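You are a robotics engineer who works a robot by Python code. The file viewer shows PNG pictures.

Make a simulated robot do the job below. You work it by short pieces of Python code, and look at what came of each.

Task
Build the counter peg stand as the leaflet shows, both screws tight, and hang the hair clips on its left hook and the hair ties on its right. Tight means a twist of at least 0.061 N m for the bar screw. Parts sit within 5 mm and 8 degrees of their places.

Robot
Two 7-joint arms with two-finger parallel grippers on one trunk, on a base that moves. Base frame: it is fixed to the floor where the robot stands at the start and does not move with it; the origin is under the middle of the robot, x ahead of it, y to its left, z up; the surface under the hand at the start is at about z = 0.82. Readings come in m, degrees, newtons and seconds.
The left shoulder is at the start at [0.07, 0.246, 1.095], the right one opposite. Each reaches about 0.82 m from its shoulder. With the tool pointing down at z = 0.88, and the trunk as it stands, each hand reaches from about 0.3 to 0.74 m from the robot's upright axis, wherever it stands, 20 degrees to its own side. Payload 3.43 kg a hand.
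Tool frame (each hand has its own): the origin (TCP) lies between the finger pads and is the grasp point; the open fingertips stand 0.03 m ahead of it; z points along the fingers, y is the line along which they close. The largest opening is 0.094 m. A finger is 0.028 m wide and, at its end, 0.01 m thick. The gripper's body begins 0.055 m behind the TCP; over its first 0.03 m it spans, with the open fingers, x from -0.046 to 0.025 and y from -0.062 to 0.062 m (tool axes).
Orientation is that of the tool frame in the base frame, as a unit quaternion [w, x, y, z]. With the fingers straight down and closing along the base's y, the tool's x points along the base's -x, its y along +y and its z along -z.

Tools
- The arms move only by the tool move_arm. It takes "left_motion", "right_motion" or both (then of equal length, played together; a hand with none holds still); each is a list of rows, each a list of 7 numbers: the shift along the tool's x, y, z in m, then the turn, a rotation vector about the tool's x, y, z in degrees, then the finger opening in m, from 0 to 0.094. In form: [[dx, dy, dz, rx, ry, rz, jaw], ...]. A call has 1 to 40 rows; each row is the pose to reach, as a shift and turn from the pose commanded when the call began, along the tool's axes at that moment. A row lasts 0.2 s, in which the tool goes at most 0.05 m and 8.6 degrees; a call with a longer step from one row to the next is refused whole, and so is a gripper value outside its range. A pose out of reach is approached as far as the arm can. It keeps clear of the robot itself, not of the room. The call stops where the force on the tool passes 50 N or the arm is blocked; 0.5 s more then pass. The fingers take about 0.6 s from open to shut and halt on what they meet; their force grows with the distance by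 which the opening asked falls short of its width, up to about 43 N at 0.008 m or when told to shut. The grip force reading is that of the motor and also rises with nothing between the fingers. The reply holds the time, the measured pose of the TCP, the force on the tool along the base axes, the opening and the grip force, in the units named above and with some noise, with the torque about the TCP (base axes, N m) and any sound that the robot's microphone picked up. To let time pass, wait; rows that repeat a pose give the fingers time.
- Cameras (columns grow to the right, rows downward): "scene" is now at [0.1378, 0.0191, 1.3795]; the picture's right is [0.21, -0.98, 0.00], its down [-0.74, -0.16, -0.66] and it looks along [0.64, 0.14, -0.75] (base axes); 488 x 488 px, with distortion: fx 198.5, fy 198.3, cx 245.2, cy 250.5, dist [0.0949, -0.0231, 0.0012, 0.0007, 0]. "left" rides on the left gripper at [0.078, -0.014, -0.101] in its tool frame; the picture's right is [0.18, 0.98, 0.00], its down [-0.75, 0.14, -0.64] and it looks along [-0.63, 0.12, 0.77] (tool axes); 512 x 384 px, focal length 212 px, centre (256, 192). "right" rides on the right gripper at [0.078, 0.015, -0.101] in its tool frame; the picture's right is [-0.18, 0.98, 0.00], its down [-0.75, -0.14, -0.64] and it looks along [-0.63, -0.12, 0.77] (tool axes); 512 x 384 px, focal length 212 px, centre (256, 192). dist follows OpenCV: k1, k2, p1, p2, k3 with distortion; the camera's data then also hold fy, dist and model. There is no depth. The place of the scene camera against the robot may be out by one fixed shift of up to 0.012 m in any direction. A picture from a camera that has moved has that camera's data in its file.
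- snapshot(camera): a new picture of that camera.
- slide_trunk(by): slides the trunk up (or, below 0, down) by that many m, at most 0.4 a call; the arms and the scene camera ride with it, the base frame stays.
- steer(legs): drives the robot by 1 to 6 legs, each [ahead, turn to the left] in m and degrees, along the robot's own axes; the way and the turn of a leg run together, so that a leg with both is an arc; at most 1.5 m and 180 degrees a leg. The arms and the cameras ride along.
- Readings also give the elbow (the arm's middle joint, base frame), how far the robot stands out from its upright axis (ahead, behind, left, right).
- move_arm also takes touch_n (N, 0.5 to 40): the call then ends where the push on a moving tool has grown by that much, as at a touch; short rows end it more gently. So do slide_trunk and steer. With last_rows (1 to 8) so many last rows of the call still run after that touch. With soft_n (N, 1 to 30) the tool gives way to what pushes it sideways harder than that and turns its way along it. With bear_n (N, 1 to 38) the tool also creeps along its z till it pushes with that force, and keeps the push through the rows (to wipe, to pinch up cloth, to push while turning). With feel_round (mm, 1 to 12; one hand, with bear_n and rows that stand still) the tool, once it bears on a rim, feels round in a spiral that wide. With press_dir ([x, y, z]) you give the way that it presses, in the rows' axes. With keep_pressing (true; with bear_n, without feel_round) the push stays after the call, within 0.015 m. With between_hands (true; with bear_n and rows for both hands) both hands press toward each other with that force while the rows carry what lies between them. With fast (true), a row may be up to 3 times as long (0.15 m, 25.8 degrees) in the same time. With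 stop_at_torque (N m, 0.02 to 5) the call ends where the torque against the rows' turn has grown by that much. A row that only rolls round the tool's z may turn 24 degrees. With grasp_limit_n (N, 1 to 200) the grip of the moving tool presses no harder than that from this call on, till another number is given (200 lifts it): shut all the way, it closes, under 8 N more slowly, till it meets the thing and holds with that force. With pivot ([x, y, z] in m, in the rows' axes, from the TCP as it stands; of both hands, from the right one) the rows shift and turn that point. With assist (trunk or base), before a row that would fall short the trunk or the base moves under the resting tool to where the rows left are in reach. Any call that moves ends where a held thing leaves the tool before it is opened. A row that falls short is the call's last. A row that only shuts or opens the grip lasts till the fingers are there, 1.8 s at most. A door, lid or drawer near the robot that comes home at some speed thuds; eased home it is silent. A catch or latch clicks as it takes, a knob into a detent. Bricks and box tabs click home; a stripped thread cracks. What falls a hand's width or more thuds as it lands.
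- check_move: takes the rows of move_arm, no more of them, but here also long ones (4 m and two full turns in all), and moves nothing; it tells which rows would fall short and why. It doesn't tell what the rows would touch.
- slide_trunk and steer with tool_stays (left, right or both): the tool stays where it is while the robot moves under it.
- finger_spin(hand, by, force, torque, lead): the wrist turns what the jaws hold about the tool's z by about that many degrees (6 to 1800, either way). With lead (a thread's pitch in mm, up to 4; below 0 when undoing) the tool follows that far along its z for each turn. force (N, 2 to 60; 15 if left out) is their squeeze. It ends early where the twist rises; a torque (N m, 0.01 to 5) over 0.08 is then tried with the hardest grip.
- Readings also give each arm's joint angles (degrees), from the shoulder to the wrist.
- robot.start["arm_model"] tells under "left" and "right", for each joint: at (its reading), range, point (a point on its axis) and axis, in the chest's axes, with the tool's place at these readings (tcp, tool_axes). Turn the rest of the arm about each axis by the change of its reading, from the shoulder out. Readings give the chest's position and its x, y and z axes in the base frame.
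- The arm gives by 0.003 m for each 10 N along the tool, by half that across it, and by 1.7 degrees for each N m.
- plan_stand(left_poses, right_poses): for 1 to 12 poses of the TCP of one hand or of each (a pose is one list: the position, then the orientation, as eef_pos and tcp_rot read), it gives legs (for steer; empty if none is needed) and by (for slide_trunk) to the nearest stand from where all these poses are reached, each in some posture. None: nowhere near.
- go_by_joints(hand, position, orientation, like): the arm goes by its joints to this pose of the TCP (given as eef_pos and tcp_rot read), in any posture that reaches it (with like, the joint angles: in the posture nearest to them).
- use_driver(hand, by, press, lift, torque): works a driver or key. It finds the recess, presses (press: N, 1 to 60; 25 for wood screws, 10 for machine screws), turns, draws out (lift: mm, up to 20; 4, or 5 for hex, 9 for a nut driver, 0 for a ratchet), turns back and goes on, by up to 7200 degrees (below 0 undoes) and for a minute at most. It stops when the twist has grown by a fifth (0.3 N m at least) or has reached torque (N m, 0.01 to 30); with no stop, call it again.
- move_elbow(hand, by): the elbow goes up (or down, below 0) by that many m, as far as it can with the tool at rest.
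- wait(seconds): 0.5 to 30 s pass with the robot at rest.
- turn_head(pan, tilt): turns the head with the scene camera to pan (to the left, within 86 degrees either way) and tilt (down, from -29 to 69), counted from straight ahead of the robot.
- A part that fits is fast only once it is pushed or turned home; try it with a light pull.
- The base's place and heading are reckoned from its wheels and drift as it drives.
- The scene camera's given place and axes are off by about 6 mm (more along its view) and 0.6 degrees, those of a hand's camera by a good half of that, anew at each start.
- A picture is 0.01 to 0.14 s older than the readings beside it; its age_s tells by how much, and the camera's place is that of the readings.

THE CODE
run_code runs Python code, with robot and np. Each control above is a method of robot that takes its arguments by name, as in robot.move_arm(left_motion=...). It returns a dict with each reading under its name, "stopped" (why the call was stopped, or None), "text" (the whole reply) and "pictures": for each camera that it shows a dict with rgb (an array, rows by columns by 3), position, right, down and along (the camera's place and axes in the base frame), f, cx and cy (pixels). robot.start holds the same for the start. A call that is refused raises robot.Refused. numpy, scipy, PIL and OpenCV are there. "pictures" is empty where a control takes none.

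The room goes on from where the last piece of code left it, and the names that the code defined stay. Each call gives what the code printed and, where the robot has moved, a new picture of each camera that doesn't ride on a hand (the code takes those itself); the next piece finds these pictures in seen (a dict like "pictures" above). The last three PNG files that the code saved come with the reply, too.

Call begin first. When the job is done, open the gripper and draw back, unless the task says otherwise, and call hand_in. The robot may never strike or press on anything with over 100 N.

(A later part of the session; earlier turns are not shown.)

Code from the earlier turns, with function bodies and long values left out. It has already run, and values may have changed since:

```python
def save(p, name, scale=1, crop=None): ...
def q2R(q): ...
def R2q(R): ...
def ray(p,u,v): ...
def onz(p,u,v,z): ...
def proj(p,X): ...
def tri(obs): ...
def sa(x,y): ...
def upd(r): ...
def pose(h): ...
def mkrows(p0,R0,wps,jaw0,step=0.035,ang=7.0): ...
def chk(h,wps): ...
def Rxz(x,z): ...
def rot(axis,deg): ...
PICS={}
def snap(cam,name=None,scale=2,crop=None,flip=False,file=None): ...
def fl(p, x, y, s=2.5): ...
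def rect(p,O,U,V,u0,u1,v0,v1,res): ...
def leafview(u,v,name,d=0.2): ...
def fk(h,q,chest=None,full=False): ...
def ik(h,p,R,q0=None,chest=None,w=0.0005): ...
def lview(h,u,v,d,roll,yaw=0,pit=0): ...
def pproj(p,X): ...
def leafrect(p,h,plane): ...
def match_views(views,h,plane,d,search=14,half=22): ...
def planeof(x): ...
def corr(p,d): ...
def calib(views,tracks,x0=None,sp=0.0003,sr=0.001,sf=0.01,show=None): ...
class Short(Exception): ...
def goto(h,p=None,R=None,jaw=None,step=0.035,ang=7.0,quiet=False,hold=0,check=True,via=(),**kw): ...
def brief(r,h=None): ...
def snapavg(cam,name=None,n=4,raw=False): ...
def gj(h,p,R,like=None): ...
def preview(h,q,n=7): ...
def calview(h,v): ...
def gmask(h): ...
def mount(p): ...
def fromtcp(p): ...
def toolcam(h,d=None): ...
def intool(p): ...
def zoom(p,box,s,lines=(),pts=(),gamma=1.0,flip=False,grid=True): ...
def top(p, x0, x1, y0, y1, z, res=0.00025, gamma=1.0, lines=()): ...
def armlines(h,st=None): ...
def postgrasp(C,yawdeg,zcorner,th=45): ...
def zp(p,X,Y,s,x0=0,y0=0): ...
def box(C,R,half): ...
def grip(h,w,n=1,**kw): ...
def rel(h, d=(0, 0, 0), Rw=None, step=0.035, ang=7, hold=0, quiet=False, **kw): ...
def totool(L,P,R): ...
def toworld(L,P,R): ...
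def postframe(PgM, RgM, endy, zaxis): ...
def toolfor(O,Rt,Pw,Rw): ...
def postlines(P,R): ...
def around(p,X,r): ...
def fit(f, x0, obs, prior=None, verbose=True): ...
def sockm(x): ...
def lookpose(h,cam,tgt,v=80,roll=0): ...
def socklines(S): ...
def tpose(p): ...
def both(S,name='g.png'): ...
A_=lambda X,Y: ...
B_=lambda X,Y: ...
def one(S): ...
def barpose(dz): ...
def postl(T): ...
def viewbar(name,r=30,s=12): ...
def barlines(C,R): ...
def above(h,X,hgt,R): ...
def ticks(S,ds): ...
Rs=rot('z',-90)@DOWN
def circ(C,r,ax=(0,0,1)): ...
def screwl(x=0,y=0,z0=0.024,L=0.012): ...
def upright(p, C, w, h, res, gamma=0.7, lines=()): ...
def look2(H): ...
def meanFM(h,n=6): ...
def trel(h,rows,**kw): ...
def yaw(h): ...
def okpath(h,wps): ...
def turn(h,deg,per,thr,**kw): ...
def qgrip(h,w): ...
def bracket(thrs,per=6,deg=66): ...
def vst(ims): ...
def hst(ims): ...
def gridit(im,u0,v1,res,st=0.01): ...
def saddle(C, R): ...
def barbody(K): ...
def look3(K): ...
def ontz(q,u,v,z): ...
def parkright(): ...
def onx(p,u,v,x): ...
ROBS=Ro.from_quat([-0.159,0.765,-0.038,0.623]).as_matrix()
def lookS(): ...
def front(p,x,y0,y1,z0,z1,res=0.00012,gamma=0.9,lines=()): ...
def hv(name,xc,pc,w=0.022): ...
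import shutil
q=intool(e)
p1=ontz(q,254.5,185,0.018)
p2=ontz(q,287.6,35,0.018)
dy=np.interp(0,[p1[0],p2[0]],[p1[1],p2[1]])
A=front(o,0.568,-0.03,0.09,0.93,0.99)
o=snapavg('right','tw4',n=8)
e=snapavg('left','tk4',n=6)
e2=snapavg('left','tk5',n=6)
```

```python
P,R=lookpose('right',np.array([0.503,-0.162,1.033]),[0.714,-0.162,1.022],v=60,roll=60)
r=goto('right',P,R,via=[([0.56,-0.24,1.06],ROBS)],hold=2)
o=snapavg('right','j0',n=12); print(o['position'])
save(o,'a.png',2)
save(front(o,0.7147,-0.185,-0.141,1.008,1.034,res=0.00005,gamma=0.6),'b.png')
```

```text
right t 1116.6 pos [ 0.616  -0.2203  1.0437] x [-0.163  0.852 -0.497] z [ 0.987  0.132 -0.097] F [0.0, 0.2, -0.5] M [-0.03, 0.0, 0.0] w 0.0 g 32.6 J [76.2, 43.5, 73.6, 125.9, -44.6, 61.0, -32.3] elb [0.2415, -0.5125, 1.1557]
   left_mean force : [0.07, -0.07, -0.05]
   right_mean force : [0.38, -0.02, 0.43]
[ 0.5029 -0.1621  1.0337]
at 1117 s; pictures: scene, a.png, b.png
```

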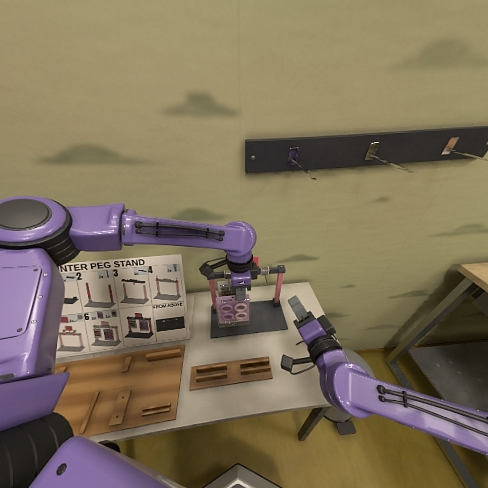

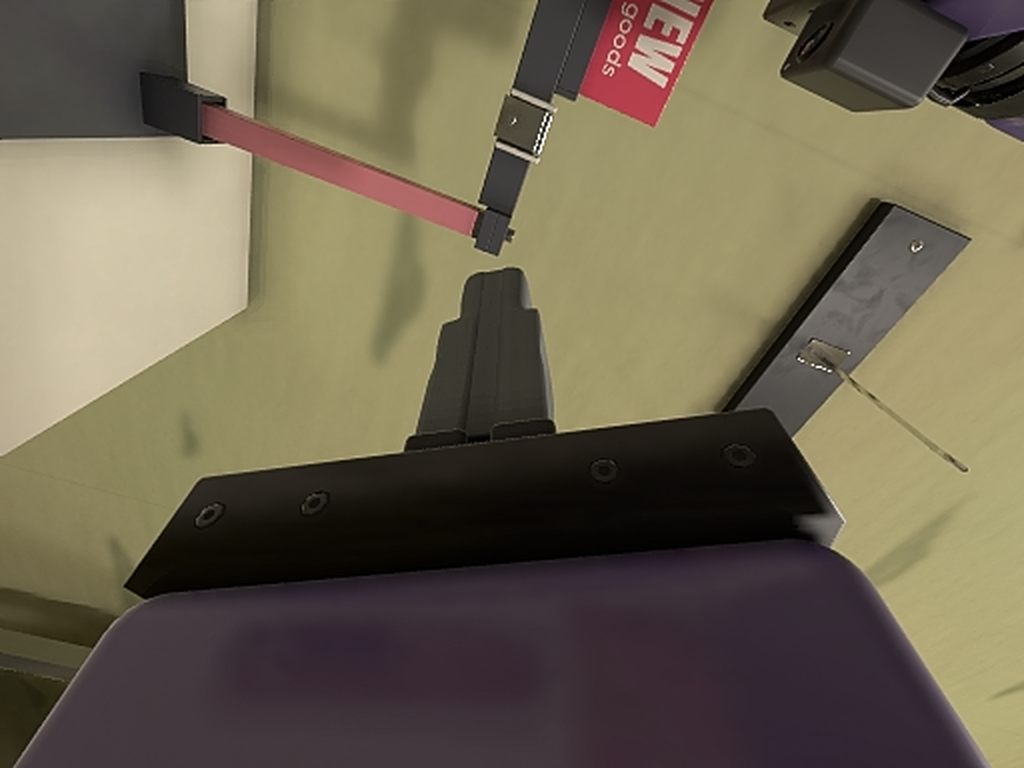

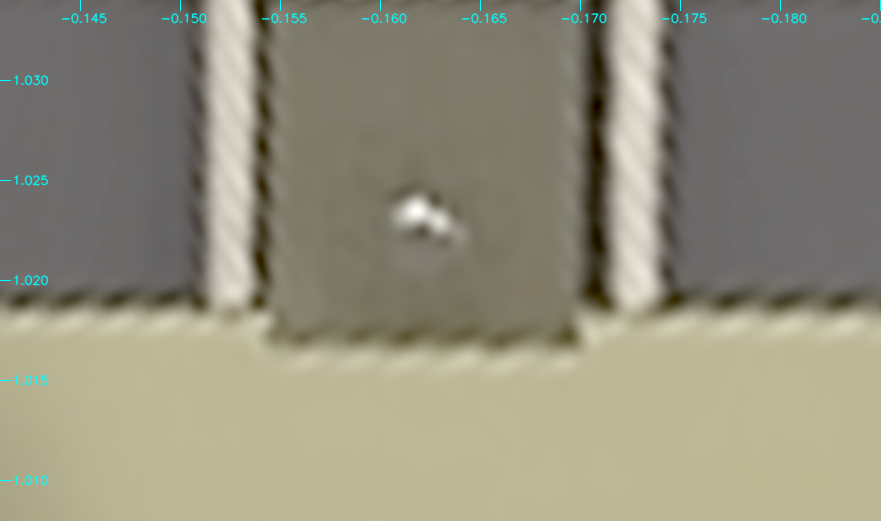

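```python
O0=PICS['j0']; PEG=[0.7147,-0.1622,1.0224]; REFBOX=(56,20,120,84)
goto('left',[0.695,-0.188,1.049],Rs,step=0.02,quiet=True)
r=goto('left',[0.703,-0.188,1.049],Rs,step=0.004,hold=1,touch_n=3)
o=hv('j1',0.703,PEG); save(o,'a.png',2)
e=snapavg('left','jl1',n=8); save(zoom(e,(235,20,375,170),6,gamma=0.8),'c.png')
```

```text
left t 1119.4 pos [ 0.7038 -0.1872  1.0483] x [-0.     1.     0.003] z [ 0.003  0.003 -1.   ] F [0.3, 0.3, 0.8] M [-0.01, -0.01, 0.0] w 0.0 g 42.7 J [112.4, 18.2, 61.4, 80.1, -38.6, -88.7, 15.8] elb [0.6207, 0.1308, 1.3174]
ring centre [ 0.703  -0.1622  1.023 ] camera shift px (-12.66416106261584, 0.1641310210364999)
at 1119 s; pictures: scene, b.png, a.png, c.png
```

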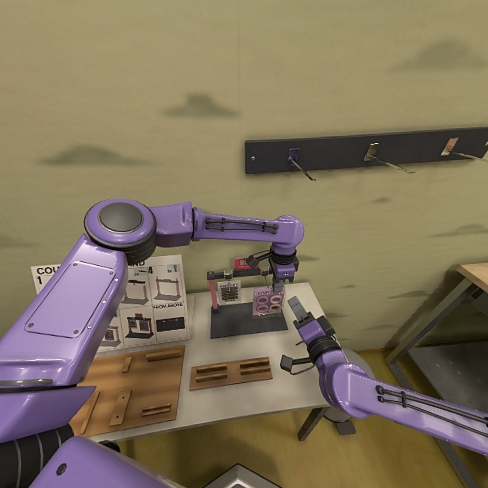

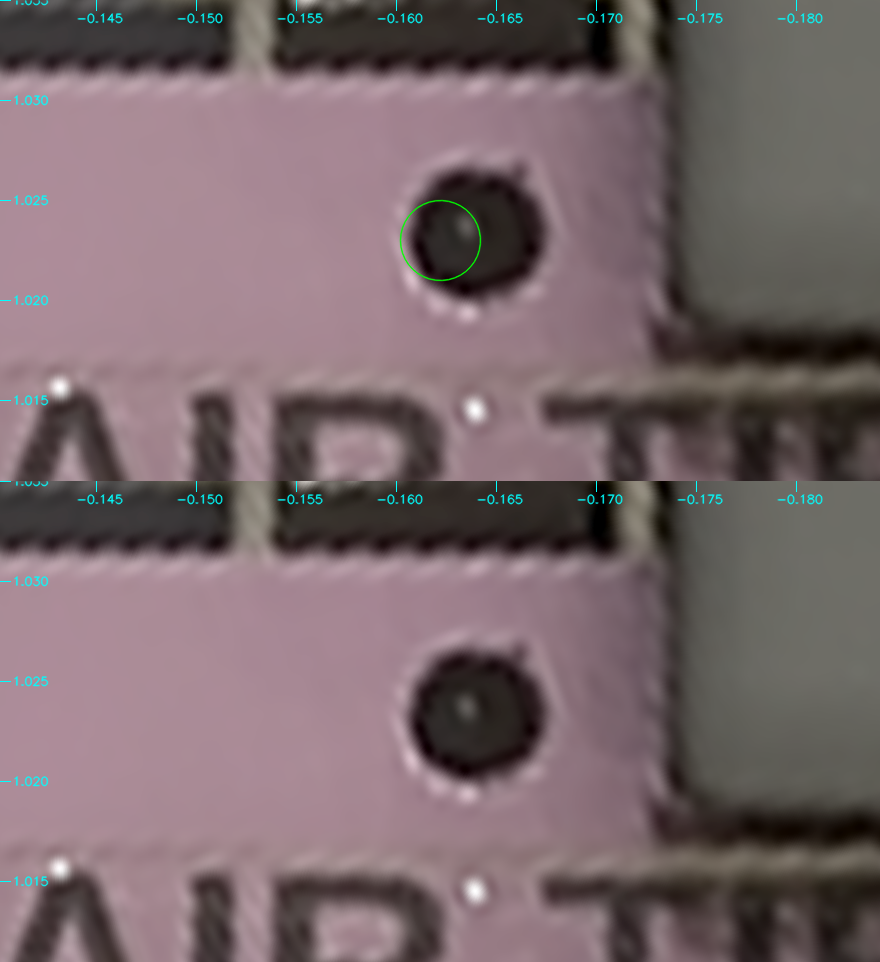

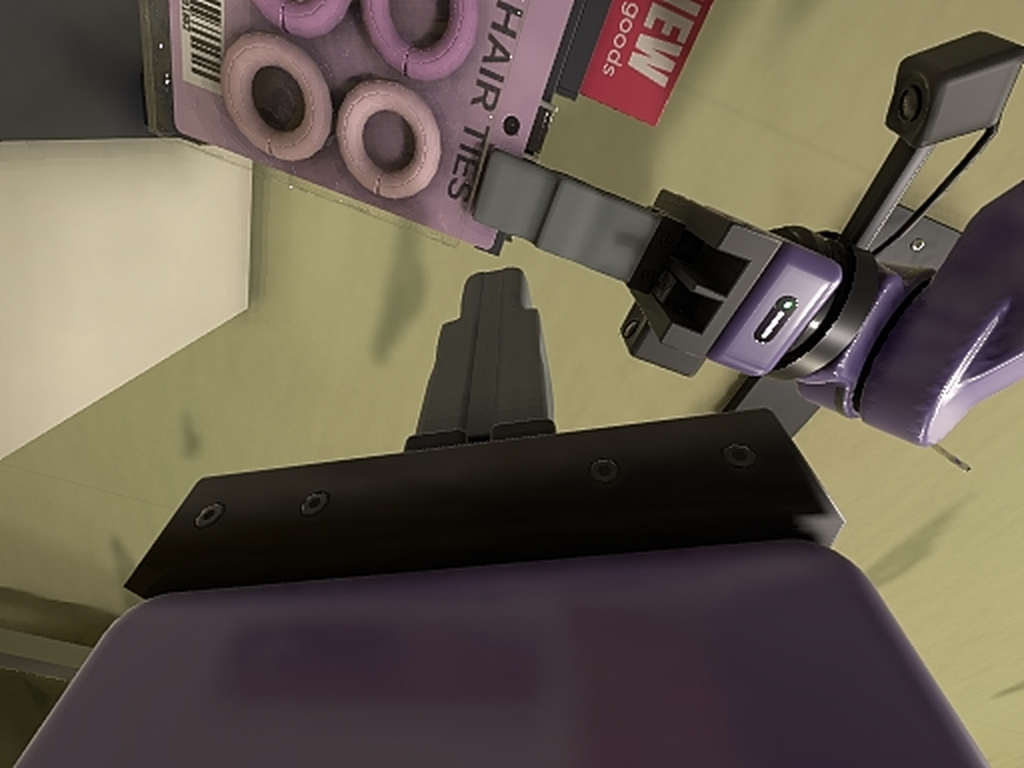

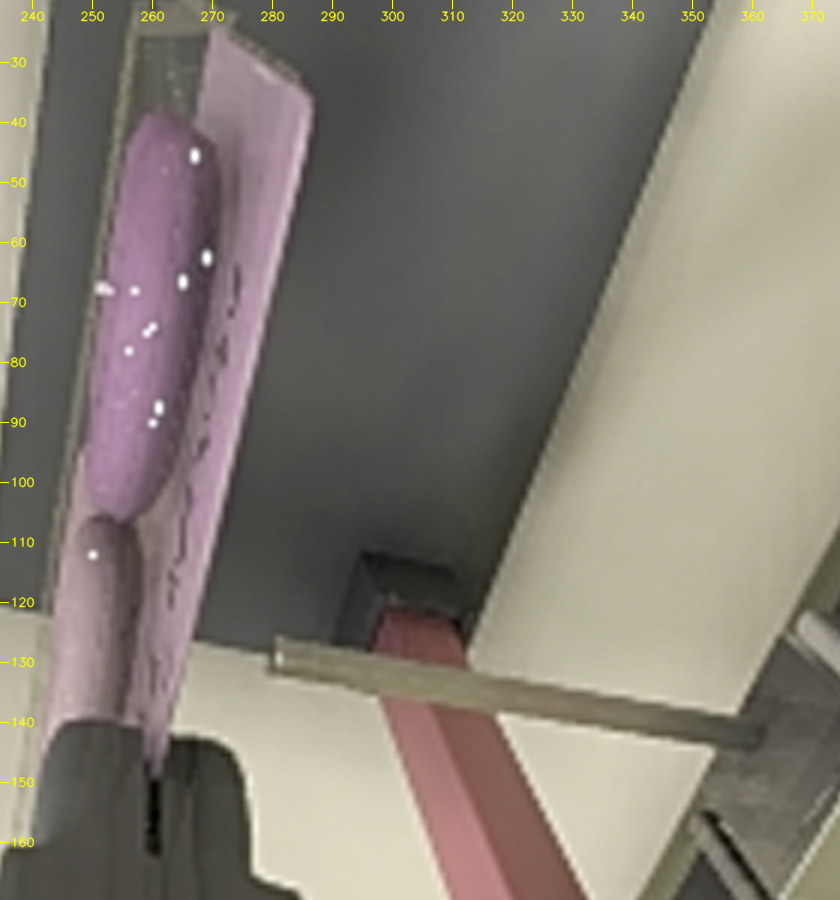

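```python
REFBOX=(290,6,354,70)
rel('left',[0,0.0016,-0.0003],quiet=True)
r=rel('left',[0.006,0,-0.0003],step=0.002,hold=1,touch_n=2)
o=hv('j2',0.709,PEG)
e=snapavg('left','jl2',n=8); save(zoom(e,(235,90,375,170),6,gamma=0.8),'c.png')
```

```text
left t 1121.4 pos [ 0.7103 -0.1861  1.0478] x [-0.     1.     0.003] z [ 0.003  0.003 -1.   ] F [-0.1, -0.4, -0.3] M [-0.02, -0.06, -0.05] w 0.0 g 42.7 J [111.3, 18.8, 62.5, 79.2, -39.3, -89.7, 15.6] elb [0.6194, 0.1273, 1.3115]
ring centre [ 0.709  -0.1622  1.0227] camera shift px (0.049252032321501105, -0.10477989317951142)
at 1121 s; pictures: scene, b.png, c.png
```

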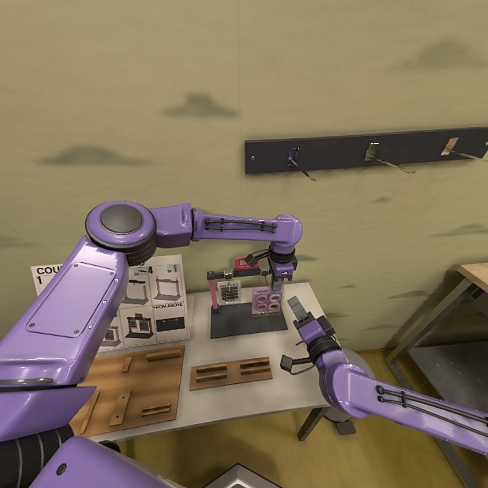

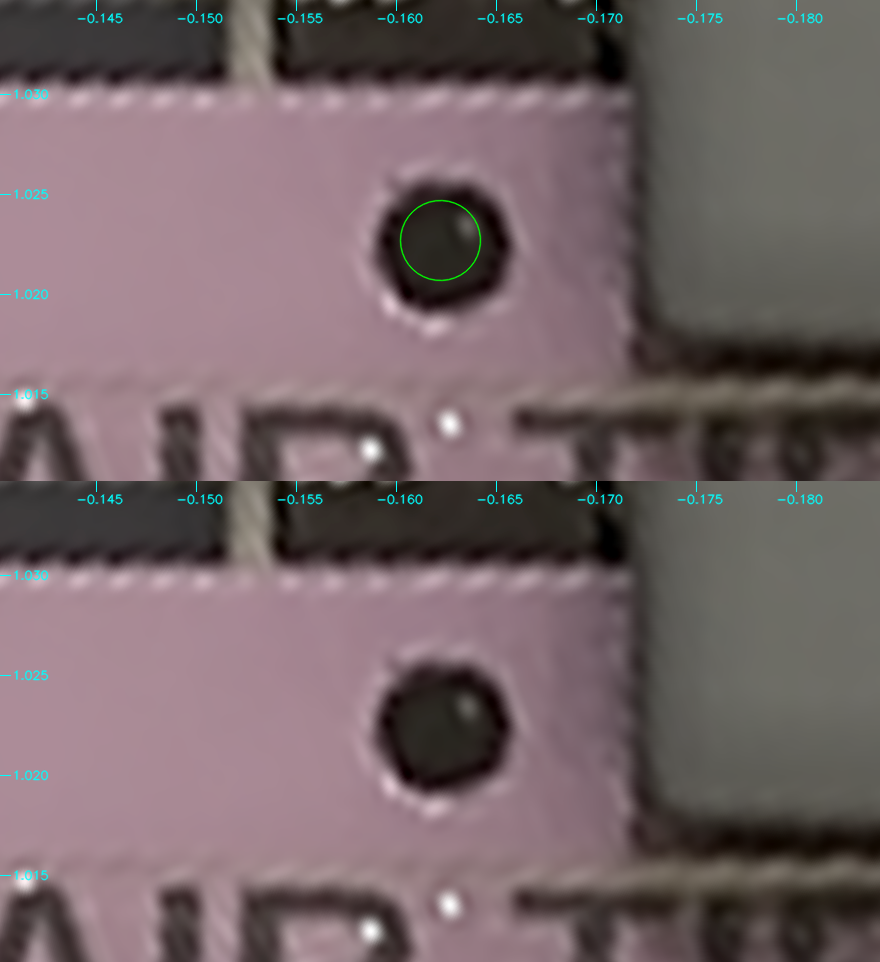

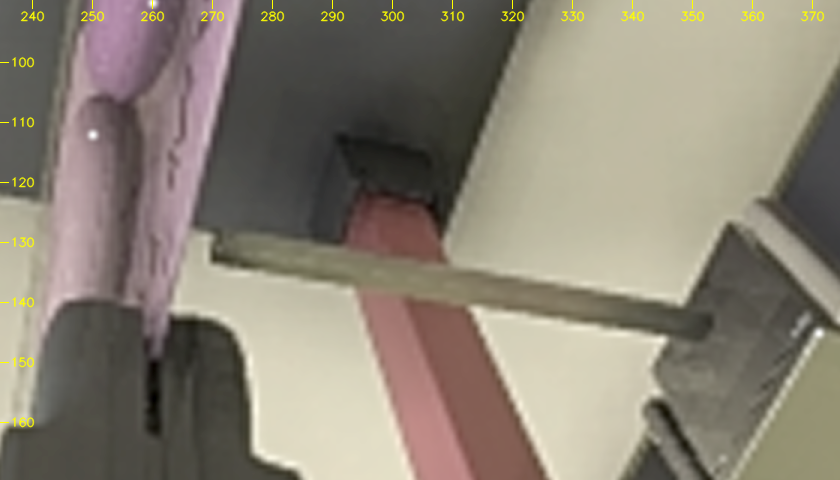

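```python
r=rel('left',[0.013,0,-0.0004],step=0.0015,hold=1,touch_n=2)
print(meanFM('left',2))
o=hv('j3',0.722,PEG); shutil.copy('b.png','a.png')
e=snapavg('left','jl3',n=8); save(zoom(e,(215,90,355,170),6,gamma=0.8),'c.png')
```

```text
left t 1123.6 pos [ 0.723  -0.1881  1.0467] x [-0.003  1.     0.003] z [ 0.003  0.003 -1.   ] F [0.3, -0.6, -0.6] M [-0.01, -0.03, 0.02] w 0.0 g 42.3 J [110.5, 18.2, 62.4, 76.0, -38.7, -90.5, 13.6] elb [0.6221, 0.1245, 1.3061]
(array([-0.015, -0.1  , -0.315]), array([0.   , 0.035, 0.005]))
ring centre [ 0.722  -0.1622  1.022 ] camera shift px (-0.051588024557403855, -0.14861597491188405)
at 1125 s; pictures: scene, b.png, a.png, c.png
```

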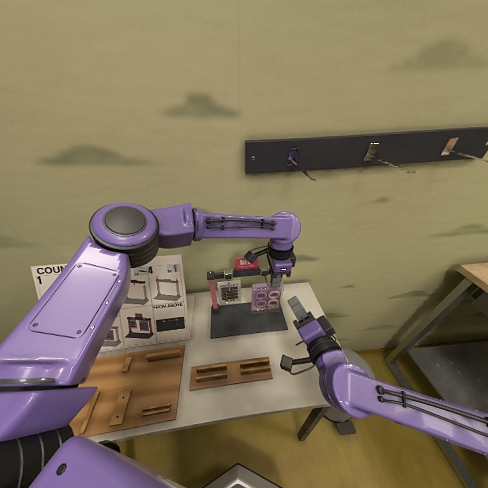

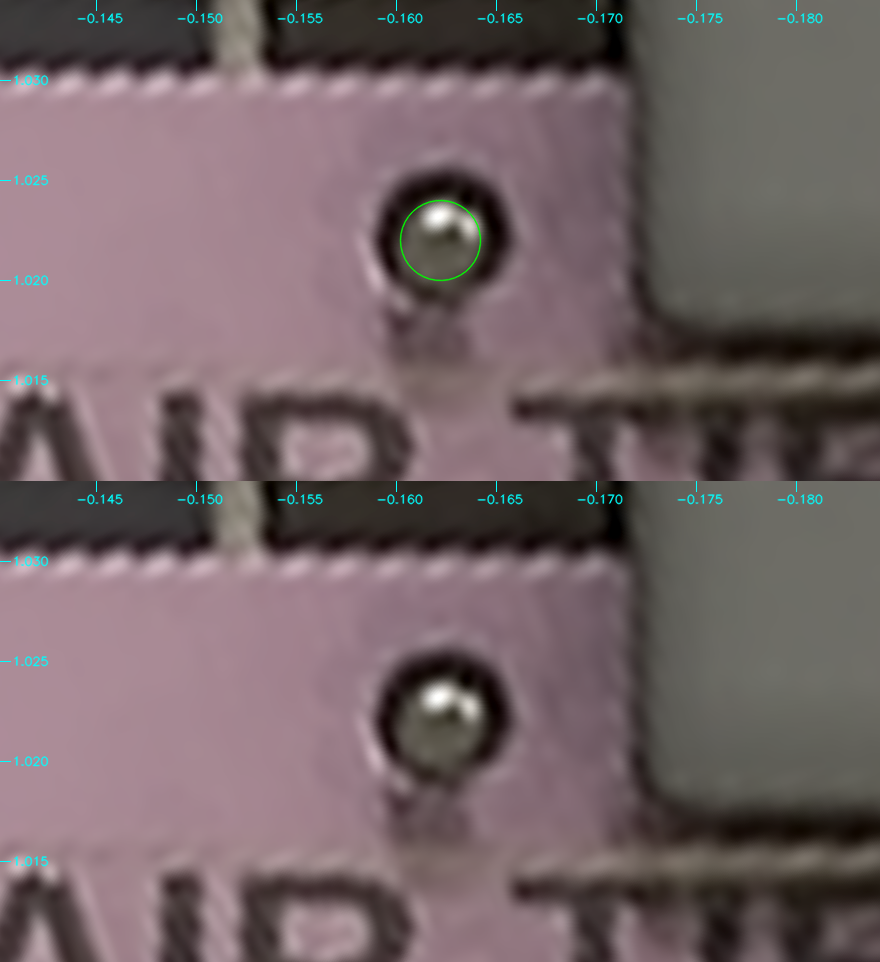

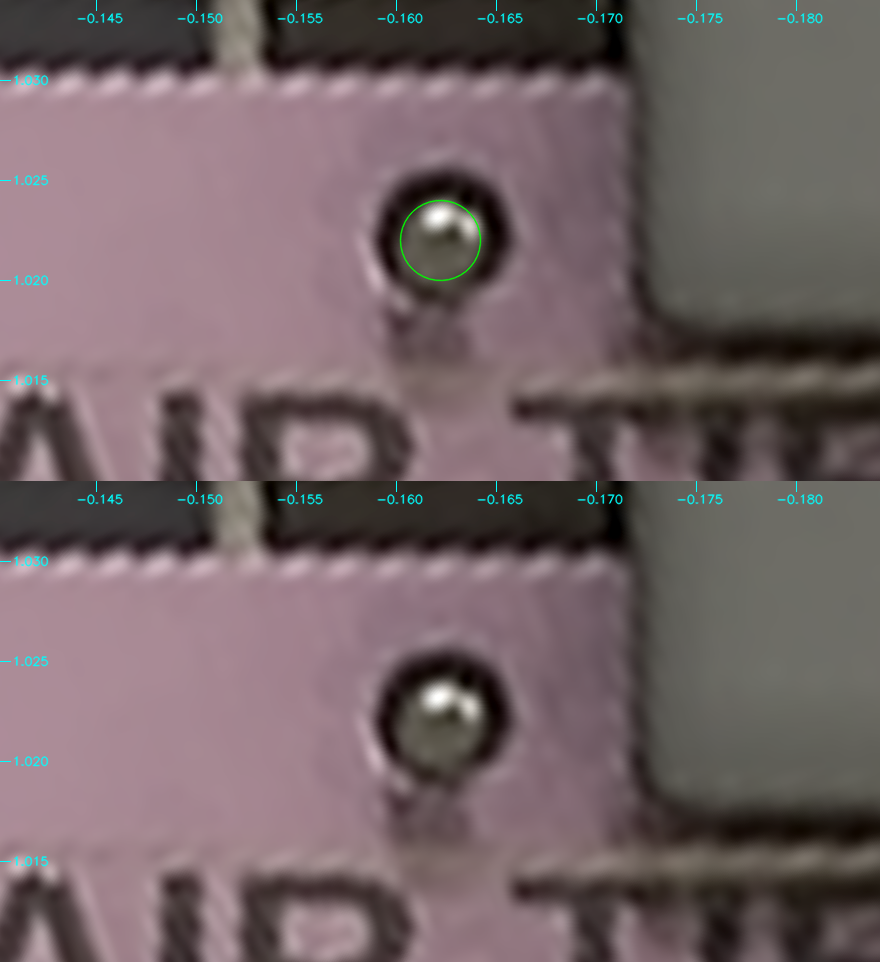

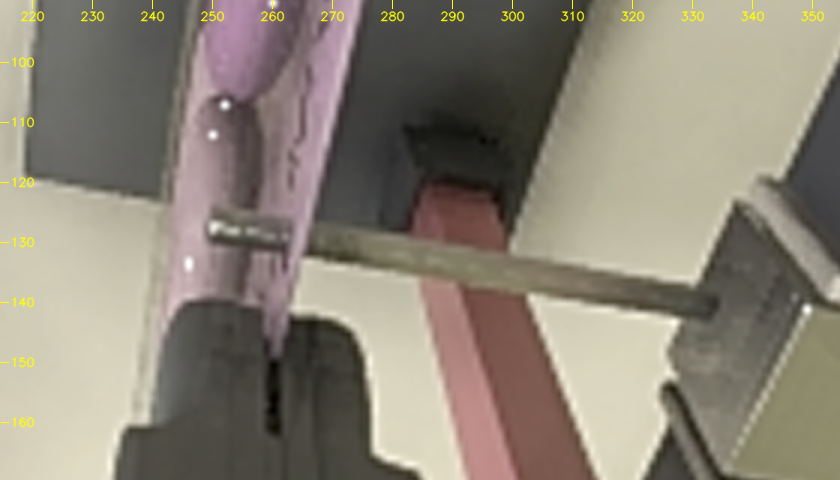

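```python
r=rel('left',[0.013,0,-0.0009],step=0.002,hold=1,touch_n=2.5)
if not r.get('stopped'):
    r=rel('left',[0.0125,0,-0.0008],step=0.002,hold=1,touch_n=2.5)
print(meanFM('left',2))
o=hv('j5',0.748,PEG); save(o,'a.png',2)
e=snapavg('left','jl5',n=8); save(zoom(e,(195,90,335,170),6,gamma=0.8),'c.png')
```

```text
left t 1126.7 pos [ 0.7361 -0.1872  1.0463] x [-0.003  1.     0.003] z [ 0.003  0.003 -1.   ] F [-0.3, 0.1, 0.6] M [-0.01, 0.01, -0.02] w 0.0 g 41.9 J [109.7, 17.6, 62.3, 72.8, -38.2, -91.2, 11.5] elb [0.6205, 0.1201, 1.3029]
left t 1128.5 pos [ 0.7475 -0.1855  1.0461] x [-0.     1.     0.004] z [ 0.001  0.004 -1.   ] F [-0.5, -0.1, 0.2] M [0.02, -0.01, 0.02] w 0.0 g 43.0 J [108.8, 16.9, 62.2, 69.7, -37.7, -91.8, 9.5] elb [0.6211, 0.1154, 1.2977]
(array([-0.135, -0.15 , -0.4  ]), array([-0.005,  0.025,  0.02 ]))
ring centre [ 0.748  -0.1622  1.0206] camera shift px (-0.02299650080269089, -0.1900438920684806)
at 1130 s; pictures: scene, b.png, a.png, c.png
```

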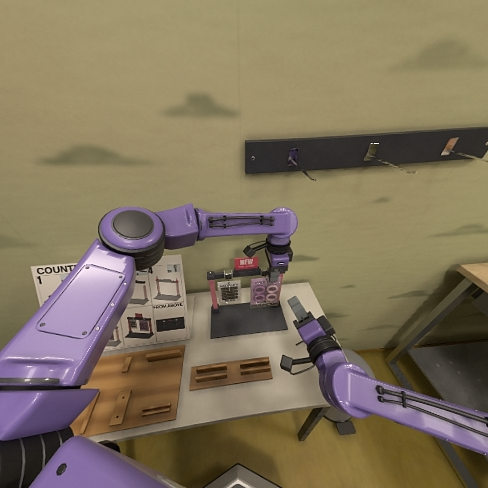

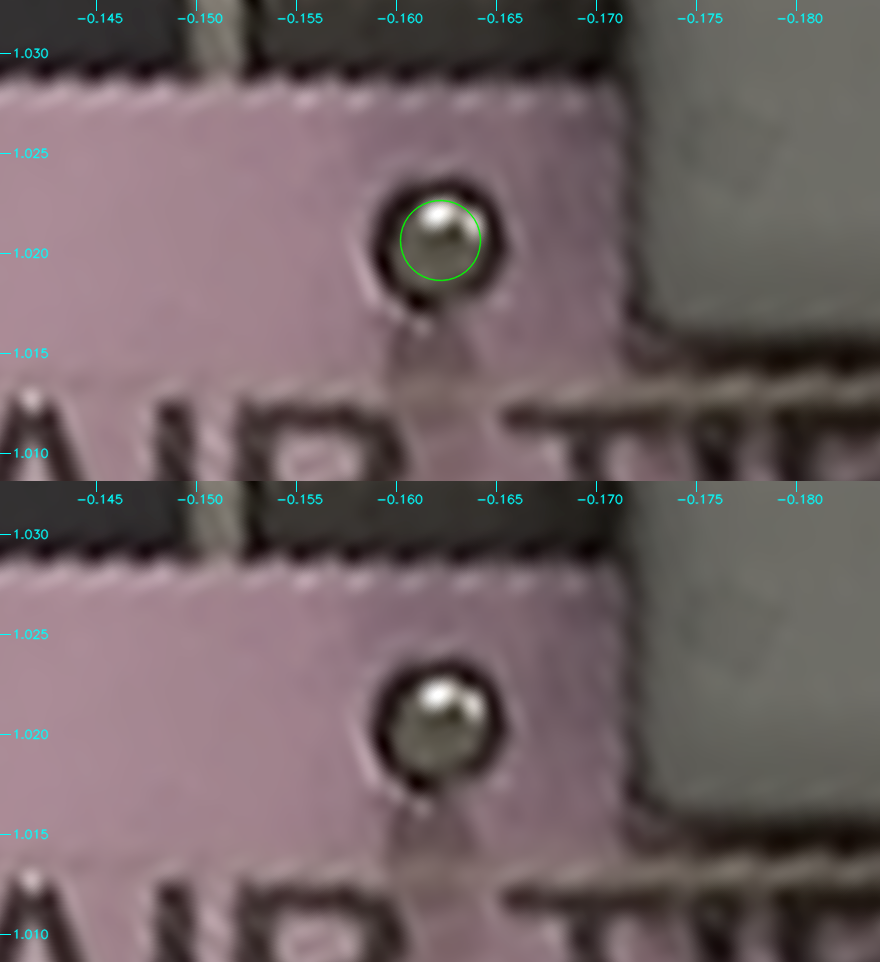

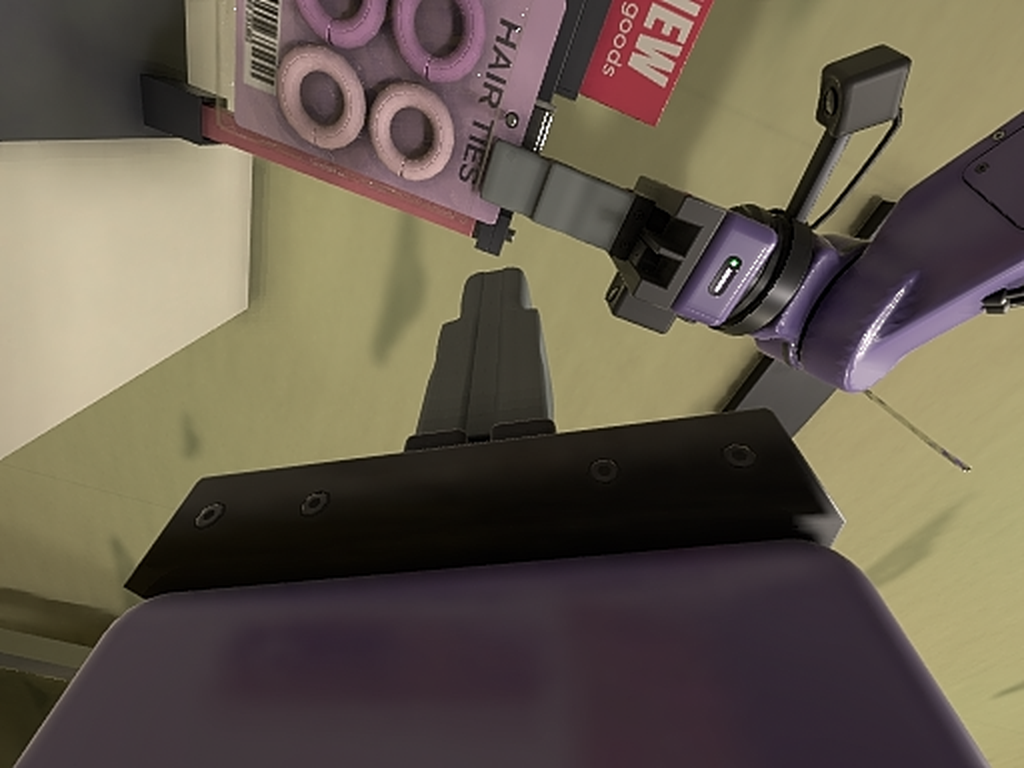

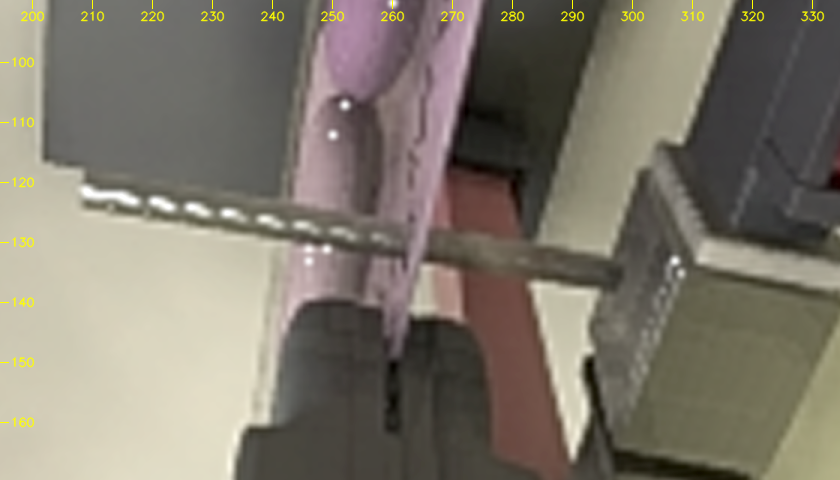

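```python
r=rel('left',[0,0,-0.0012],step=0.0004,hold=1,touch_n=2)
grip('left',0.004); grip('left',0.010); robot.wait(seconds=1.5)
r=rel('left',[0,0,0.025],step=0.004,hold=1,touch_n=3)
robot.wait(seconds=2)
o=snapavg('right','j7',n=8); save(o,'a.png',2)
e=snapavg('left','jl7',n=8); save(e,'c.png',2)
```

```text
left t 1130.8 pos [ 0.749  -0.1866  1.045 ] x [-0.     1.     0.003] z [ 0.003  0.003 -1.   ] F [-0.8, -0.4, -0.8] M [-0.02, 0.0, 0.01] w 0.0 g 42.9 J [108.7, 16.8, 62.1, 69.5, -37.8, -91.6, 9.4] elb [0.6233, 0.1165, 1.2991]
left t 1131.5 pos [ 0.7491 -0.1864  1.0447] x [-0.003  1.    -0.004] z [ 0.004 -0.004 -1.   ] F [0.7, -0.2, 0.4] M [-0.01, 0.0, -0.01] w 0.0041 g 0.0 J [108.6, 17.2, 62.2, 69.9, -38.1, -91.1, 9.2] elb [0.6229, 0.1181, 1.2997]
   left_mean force : [-0.12, 0.28, -0.16]
   right_mean force : [0.09, 0.13, 0.15]
left t 1132.3 pos [ 0.7493 -0.1864  1.0454] x [-0.003  1.    -0.004] z [ 0.004 -0.004 -1.   ] F [0.3, -0.2, 0.8] M [0.01, 0.0, 0.01] w 0.01 g 0.2 J [108.7, 17.2, 62.2, 69.8, -38.0, -91.2, 9.2] elb [0.6229, 0.1181, 1.2997]
   left_mean force : [0.42, -0.3, 0.21]
   right_mean force : [-0.09, -0.17, -0.26]
left t 1135.6 pos [ 0.7492 -0.1864  1.0698] x [-0.003  1.    -0.004] z [ 0.001 -0.004 -1.   ] F [0.0, -0.5, 0.4] M [0.01, 0.01, 0.04] w 0.01 g 0.0 J [111.2, 17.0, 62.4, 69.3, -34.9, -93.9, 9.7] elb [0.6192, 0.1227, 1.3115]
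at 1138 s; pictures: scene, a.png, c.png
```

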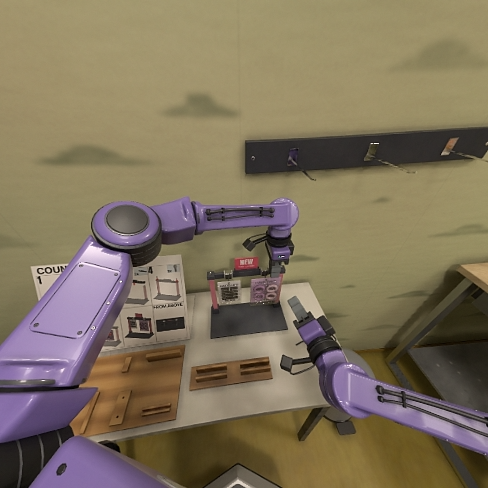

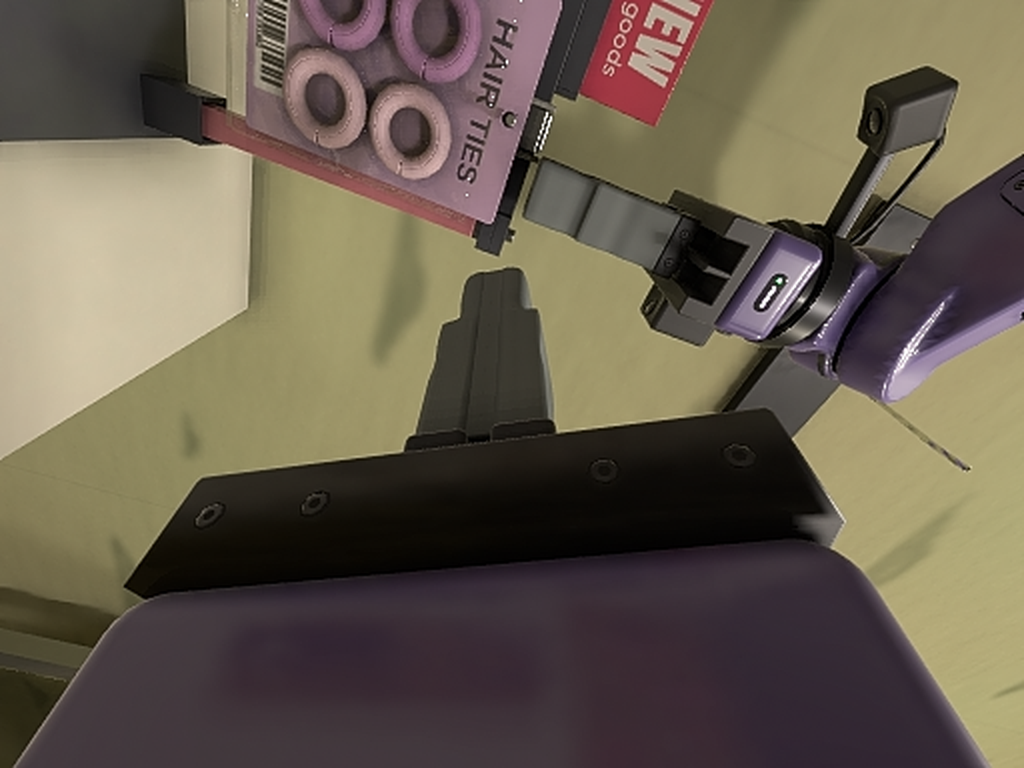

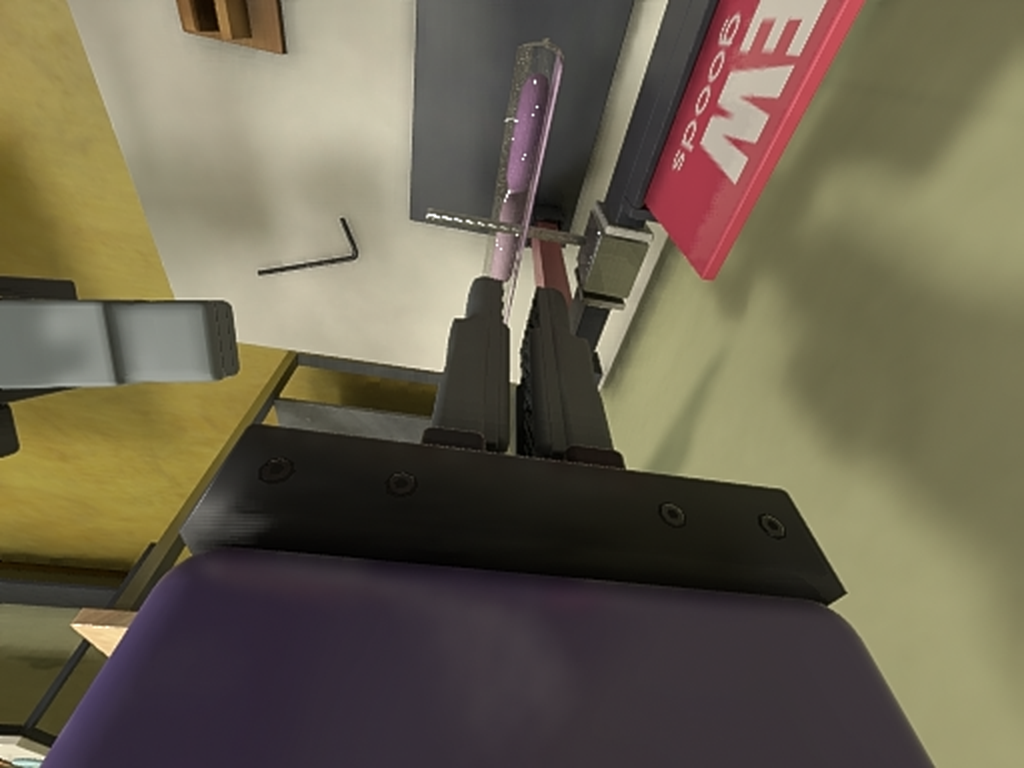

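```python
goto('right',[0.55,-0.24,1.05],ROBS,quiet=True)
goto('left',[0.68,-0.185,1.085],Rs,via=[([0.749,-0.1865,1.085],Rs)],step=0.02,quiet=True)
goto('left',[0.68,-0.10,1.15],Rs,quiet=True,hold=1,jaw=0.06)
e=snapavg('left','fin_top',n=8)
goto('left',[0.62,0.10,1.15],Rs,quiet=True)
P,R=lookpose('right',np.array([0.47,-0.10,0.99]),[0.76,-0.10,0.975],v=75,roll=0)
try:
    r=goto('right',P,R,hold=1)
except Short as ex: print(ex)
o=snapavg('right','fin_front',n=8)
save(e,'a.png',2)
save(front(o,0.765,-0.27,0.07,0.83,1.11,res=0.00035),'b.png'); save(o,'c.png',2)
```

```text
right t 1146.9 pos [ 0.5862 -0.1133  1.0354] x [-0.236 -0.011 -0.972] z [ 0.971  0.041 -0.236] F [-0.3, 0.7, 0.0] M [-0.03, -0.01, 0.01] w 0.0 g 31.4 J [89.7, 16.7, 64.6, 127.6, -34.4, 96.3, -101.1] elb [0.3577, -0.4307, 1.2]
at 1147 s; pictures: scene, a.png, b.png, c.png
```

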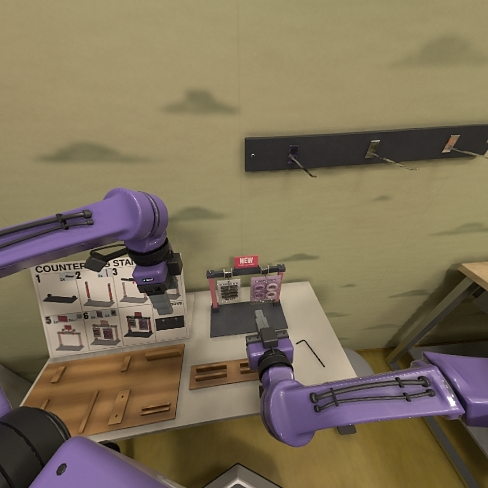

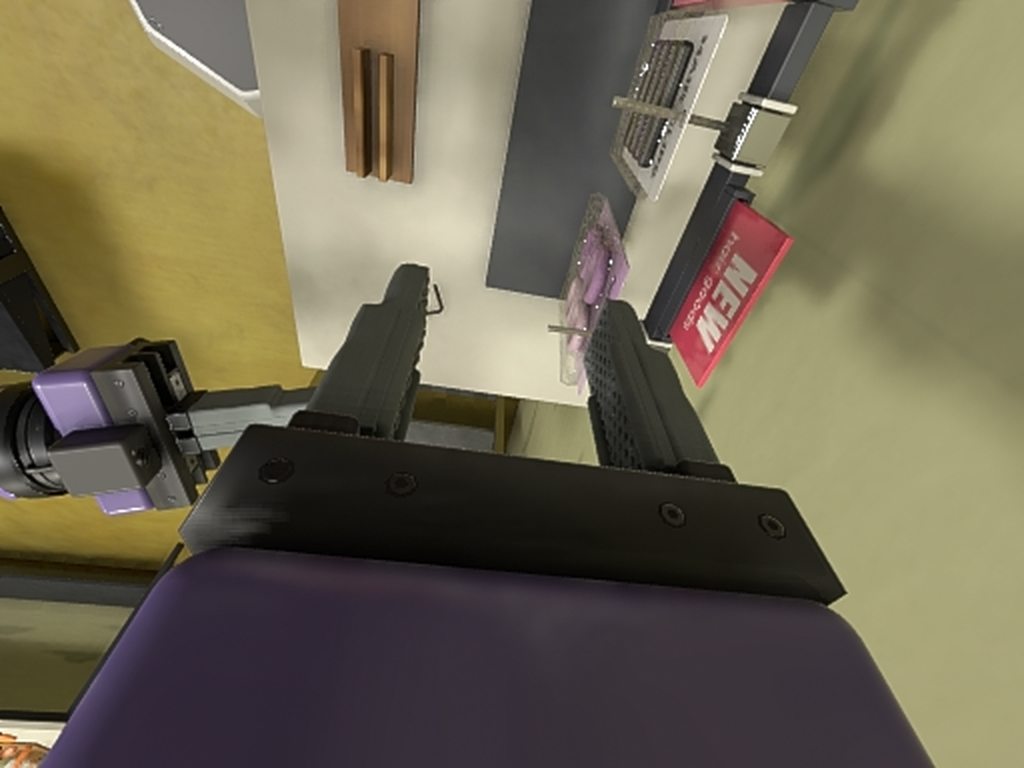

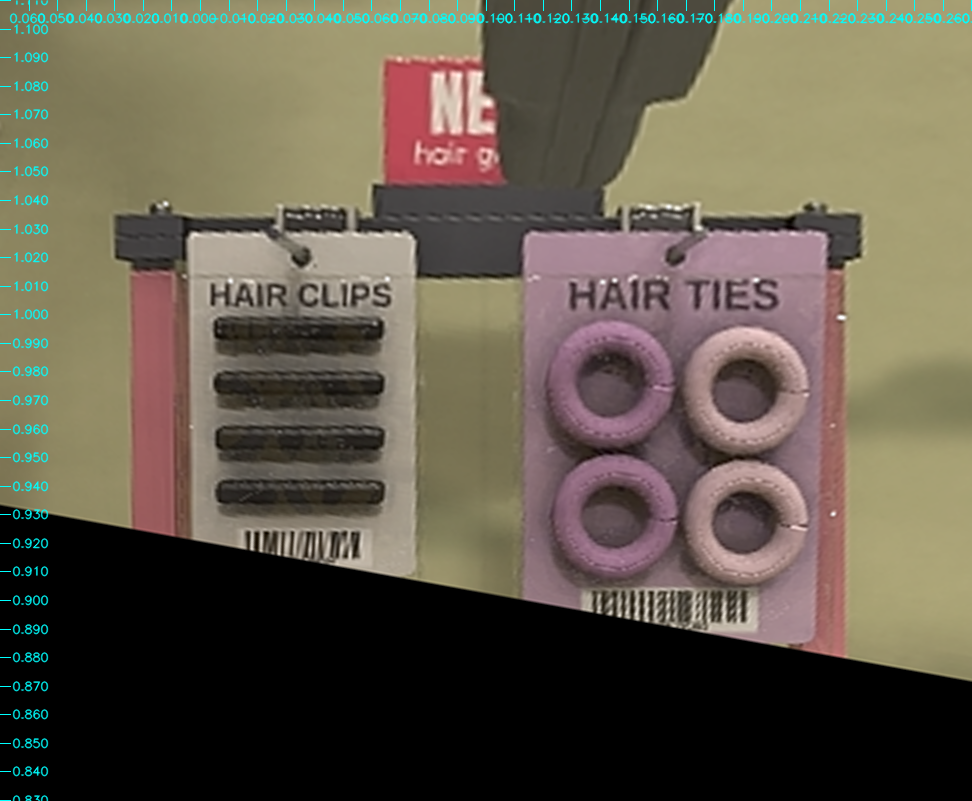

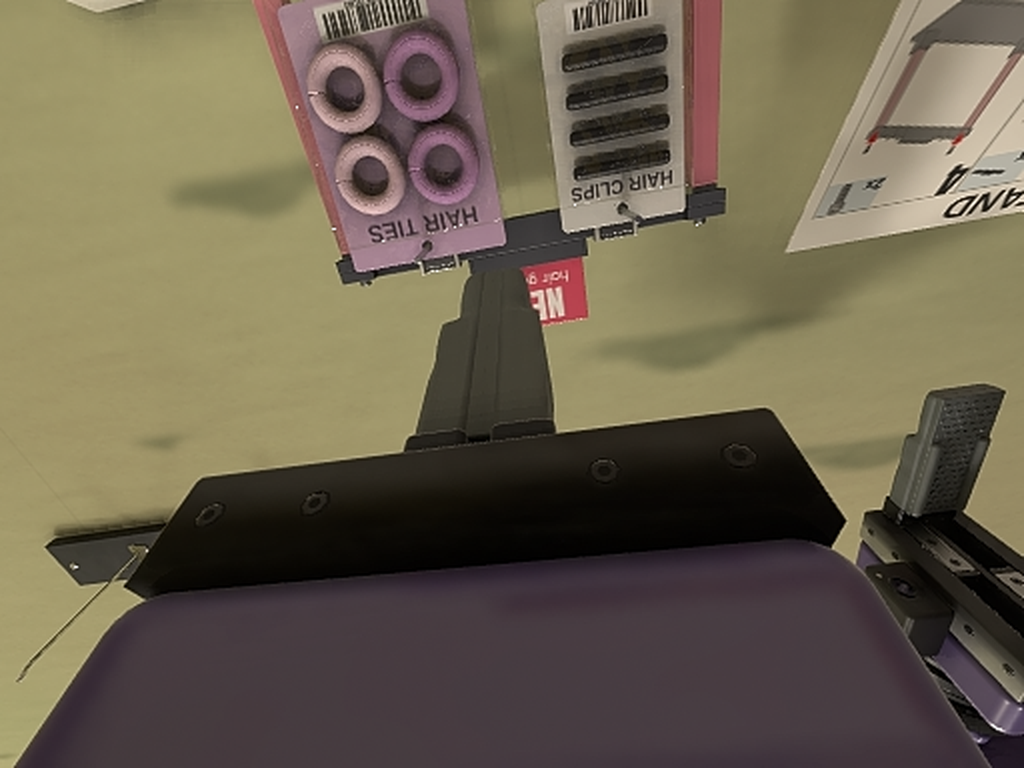

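```python
robot.wait(seconds=15)
o2=snapavg('right','fin_front2',n=8)
d=np.abs(o2['rgb'].astype(int)-PICS['fin_front']['rgb'].astype(int)).mean(2)[:140,130:370]; print('diff',d.mean(),np.percentile(d,99.5))
goto('right',[0.54,-0.30,1.10],ROBS,jaw=0.06,quiet=True)
goto('left',[0.58,0.14,1.15],Rs,jaw=0.06,quiet=True)
r=upd(robot.wait(seconds=2))
s=snapavg('scene','fin_scene',n=8)
save(zoom(s,(170,235,340,400),6,grid=False),'a.png')
save(zoom(PICS['s2'],(325,0,512,200),5,grid=False),'b.png')
print(r['left_eef_pos'],r['right_eef_pos'],r['left_width'],r['right_width'])
```

```text
diff 9.541388888888887 122.0
[0.5808, 0.1383, 1.1484] [0.5429, -0.2995, 1.1017] 0.06 0.0603
at 1167 s; pictures: scene, a.png, b.png
```

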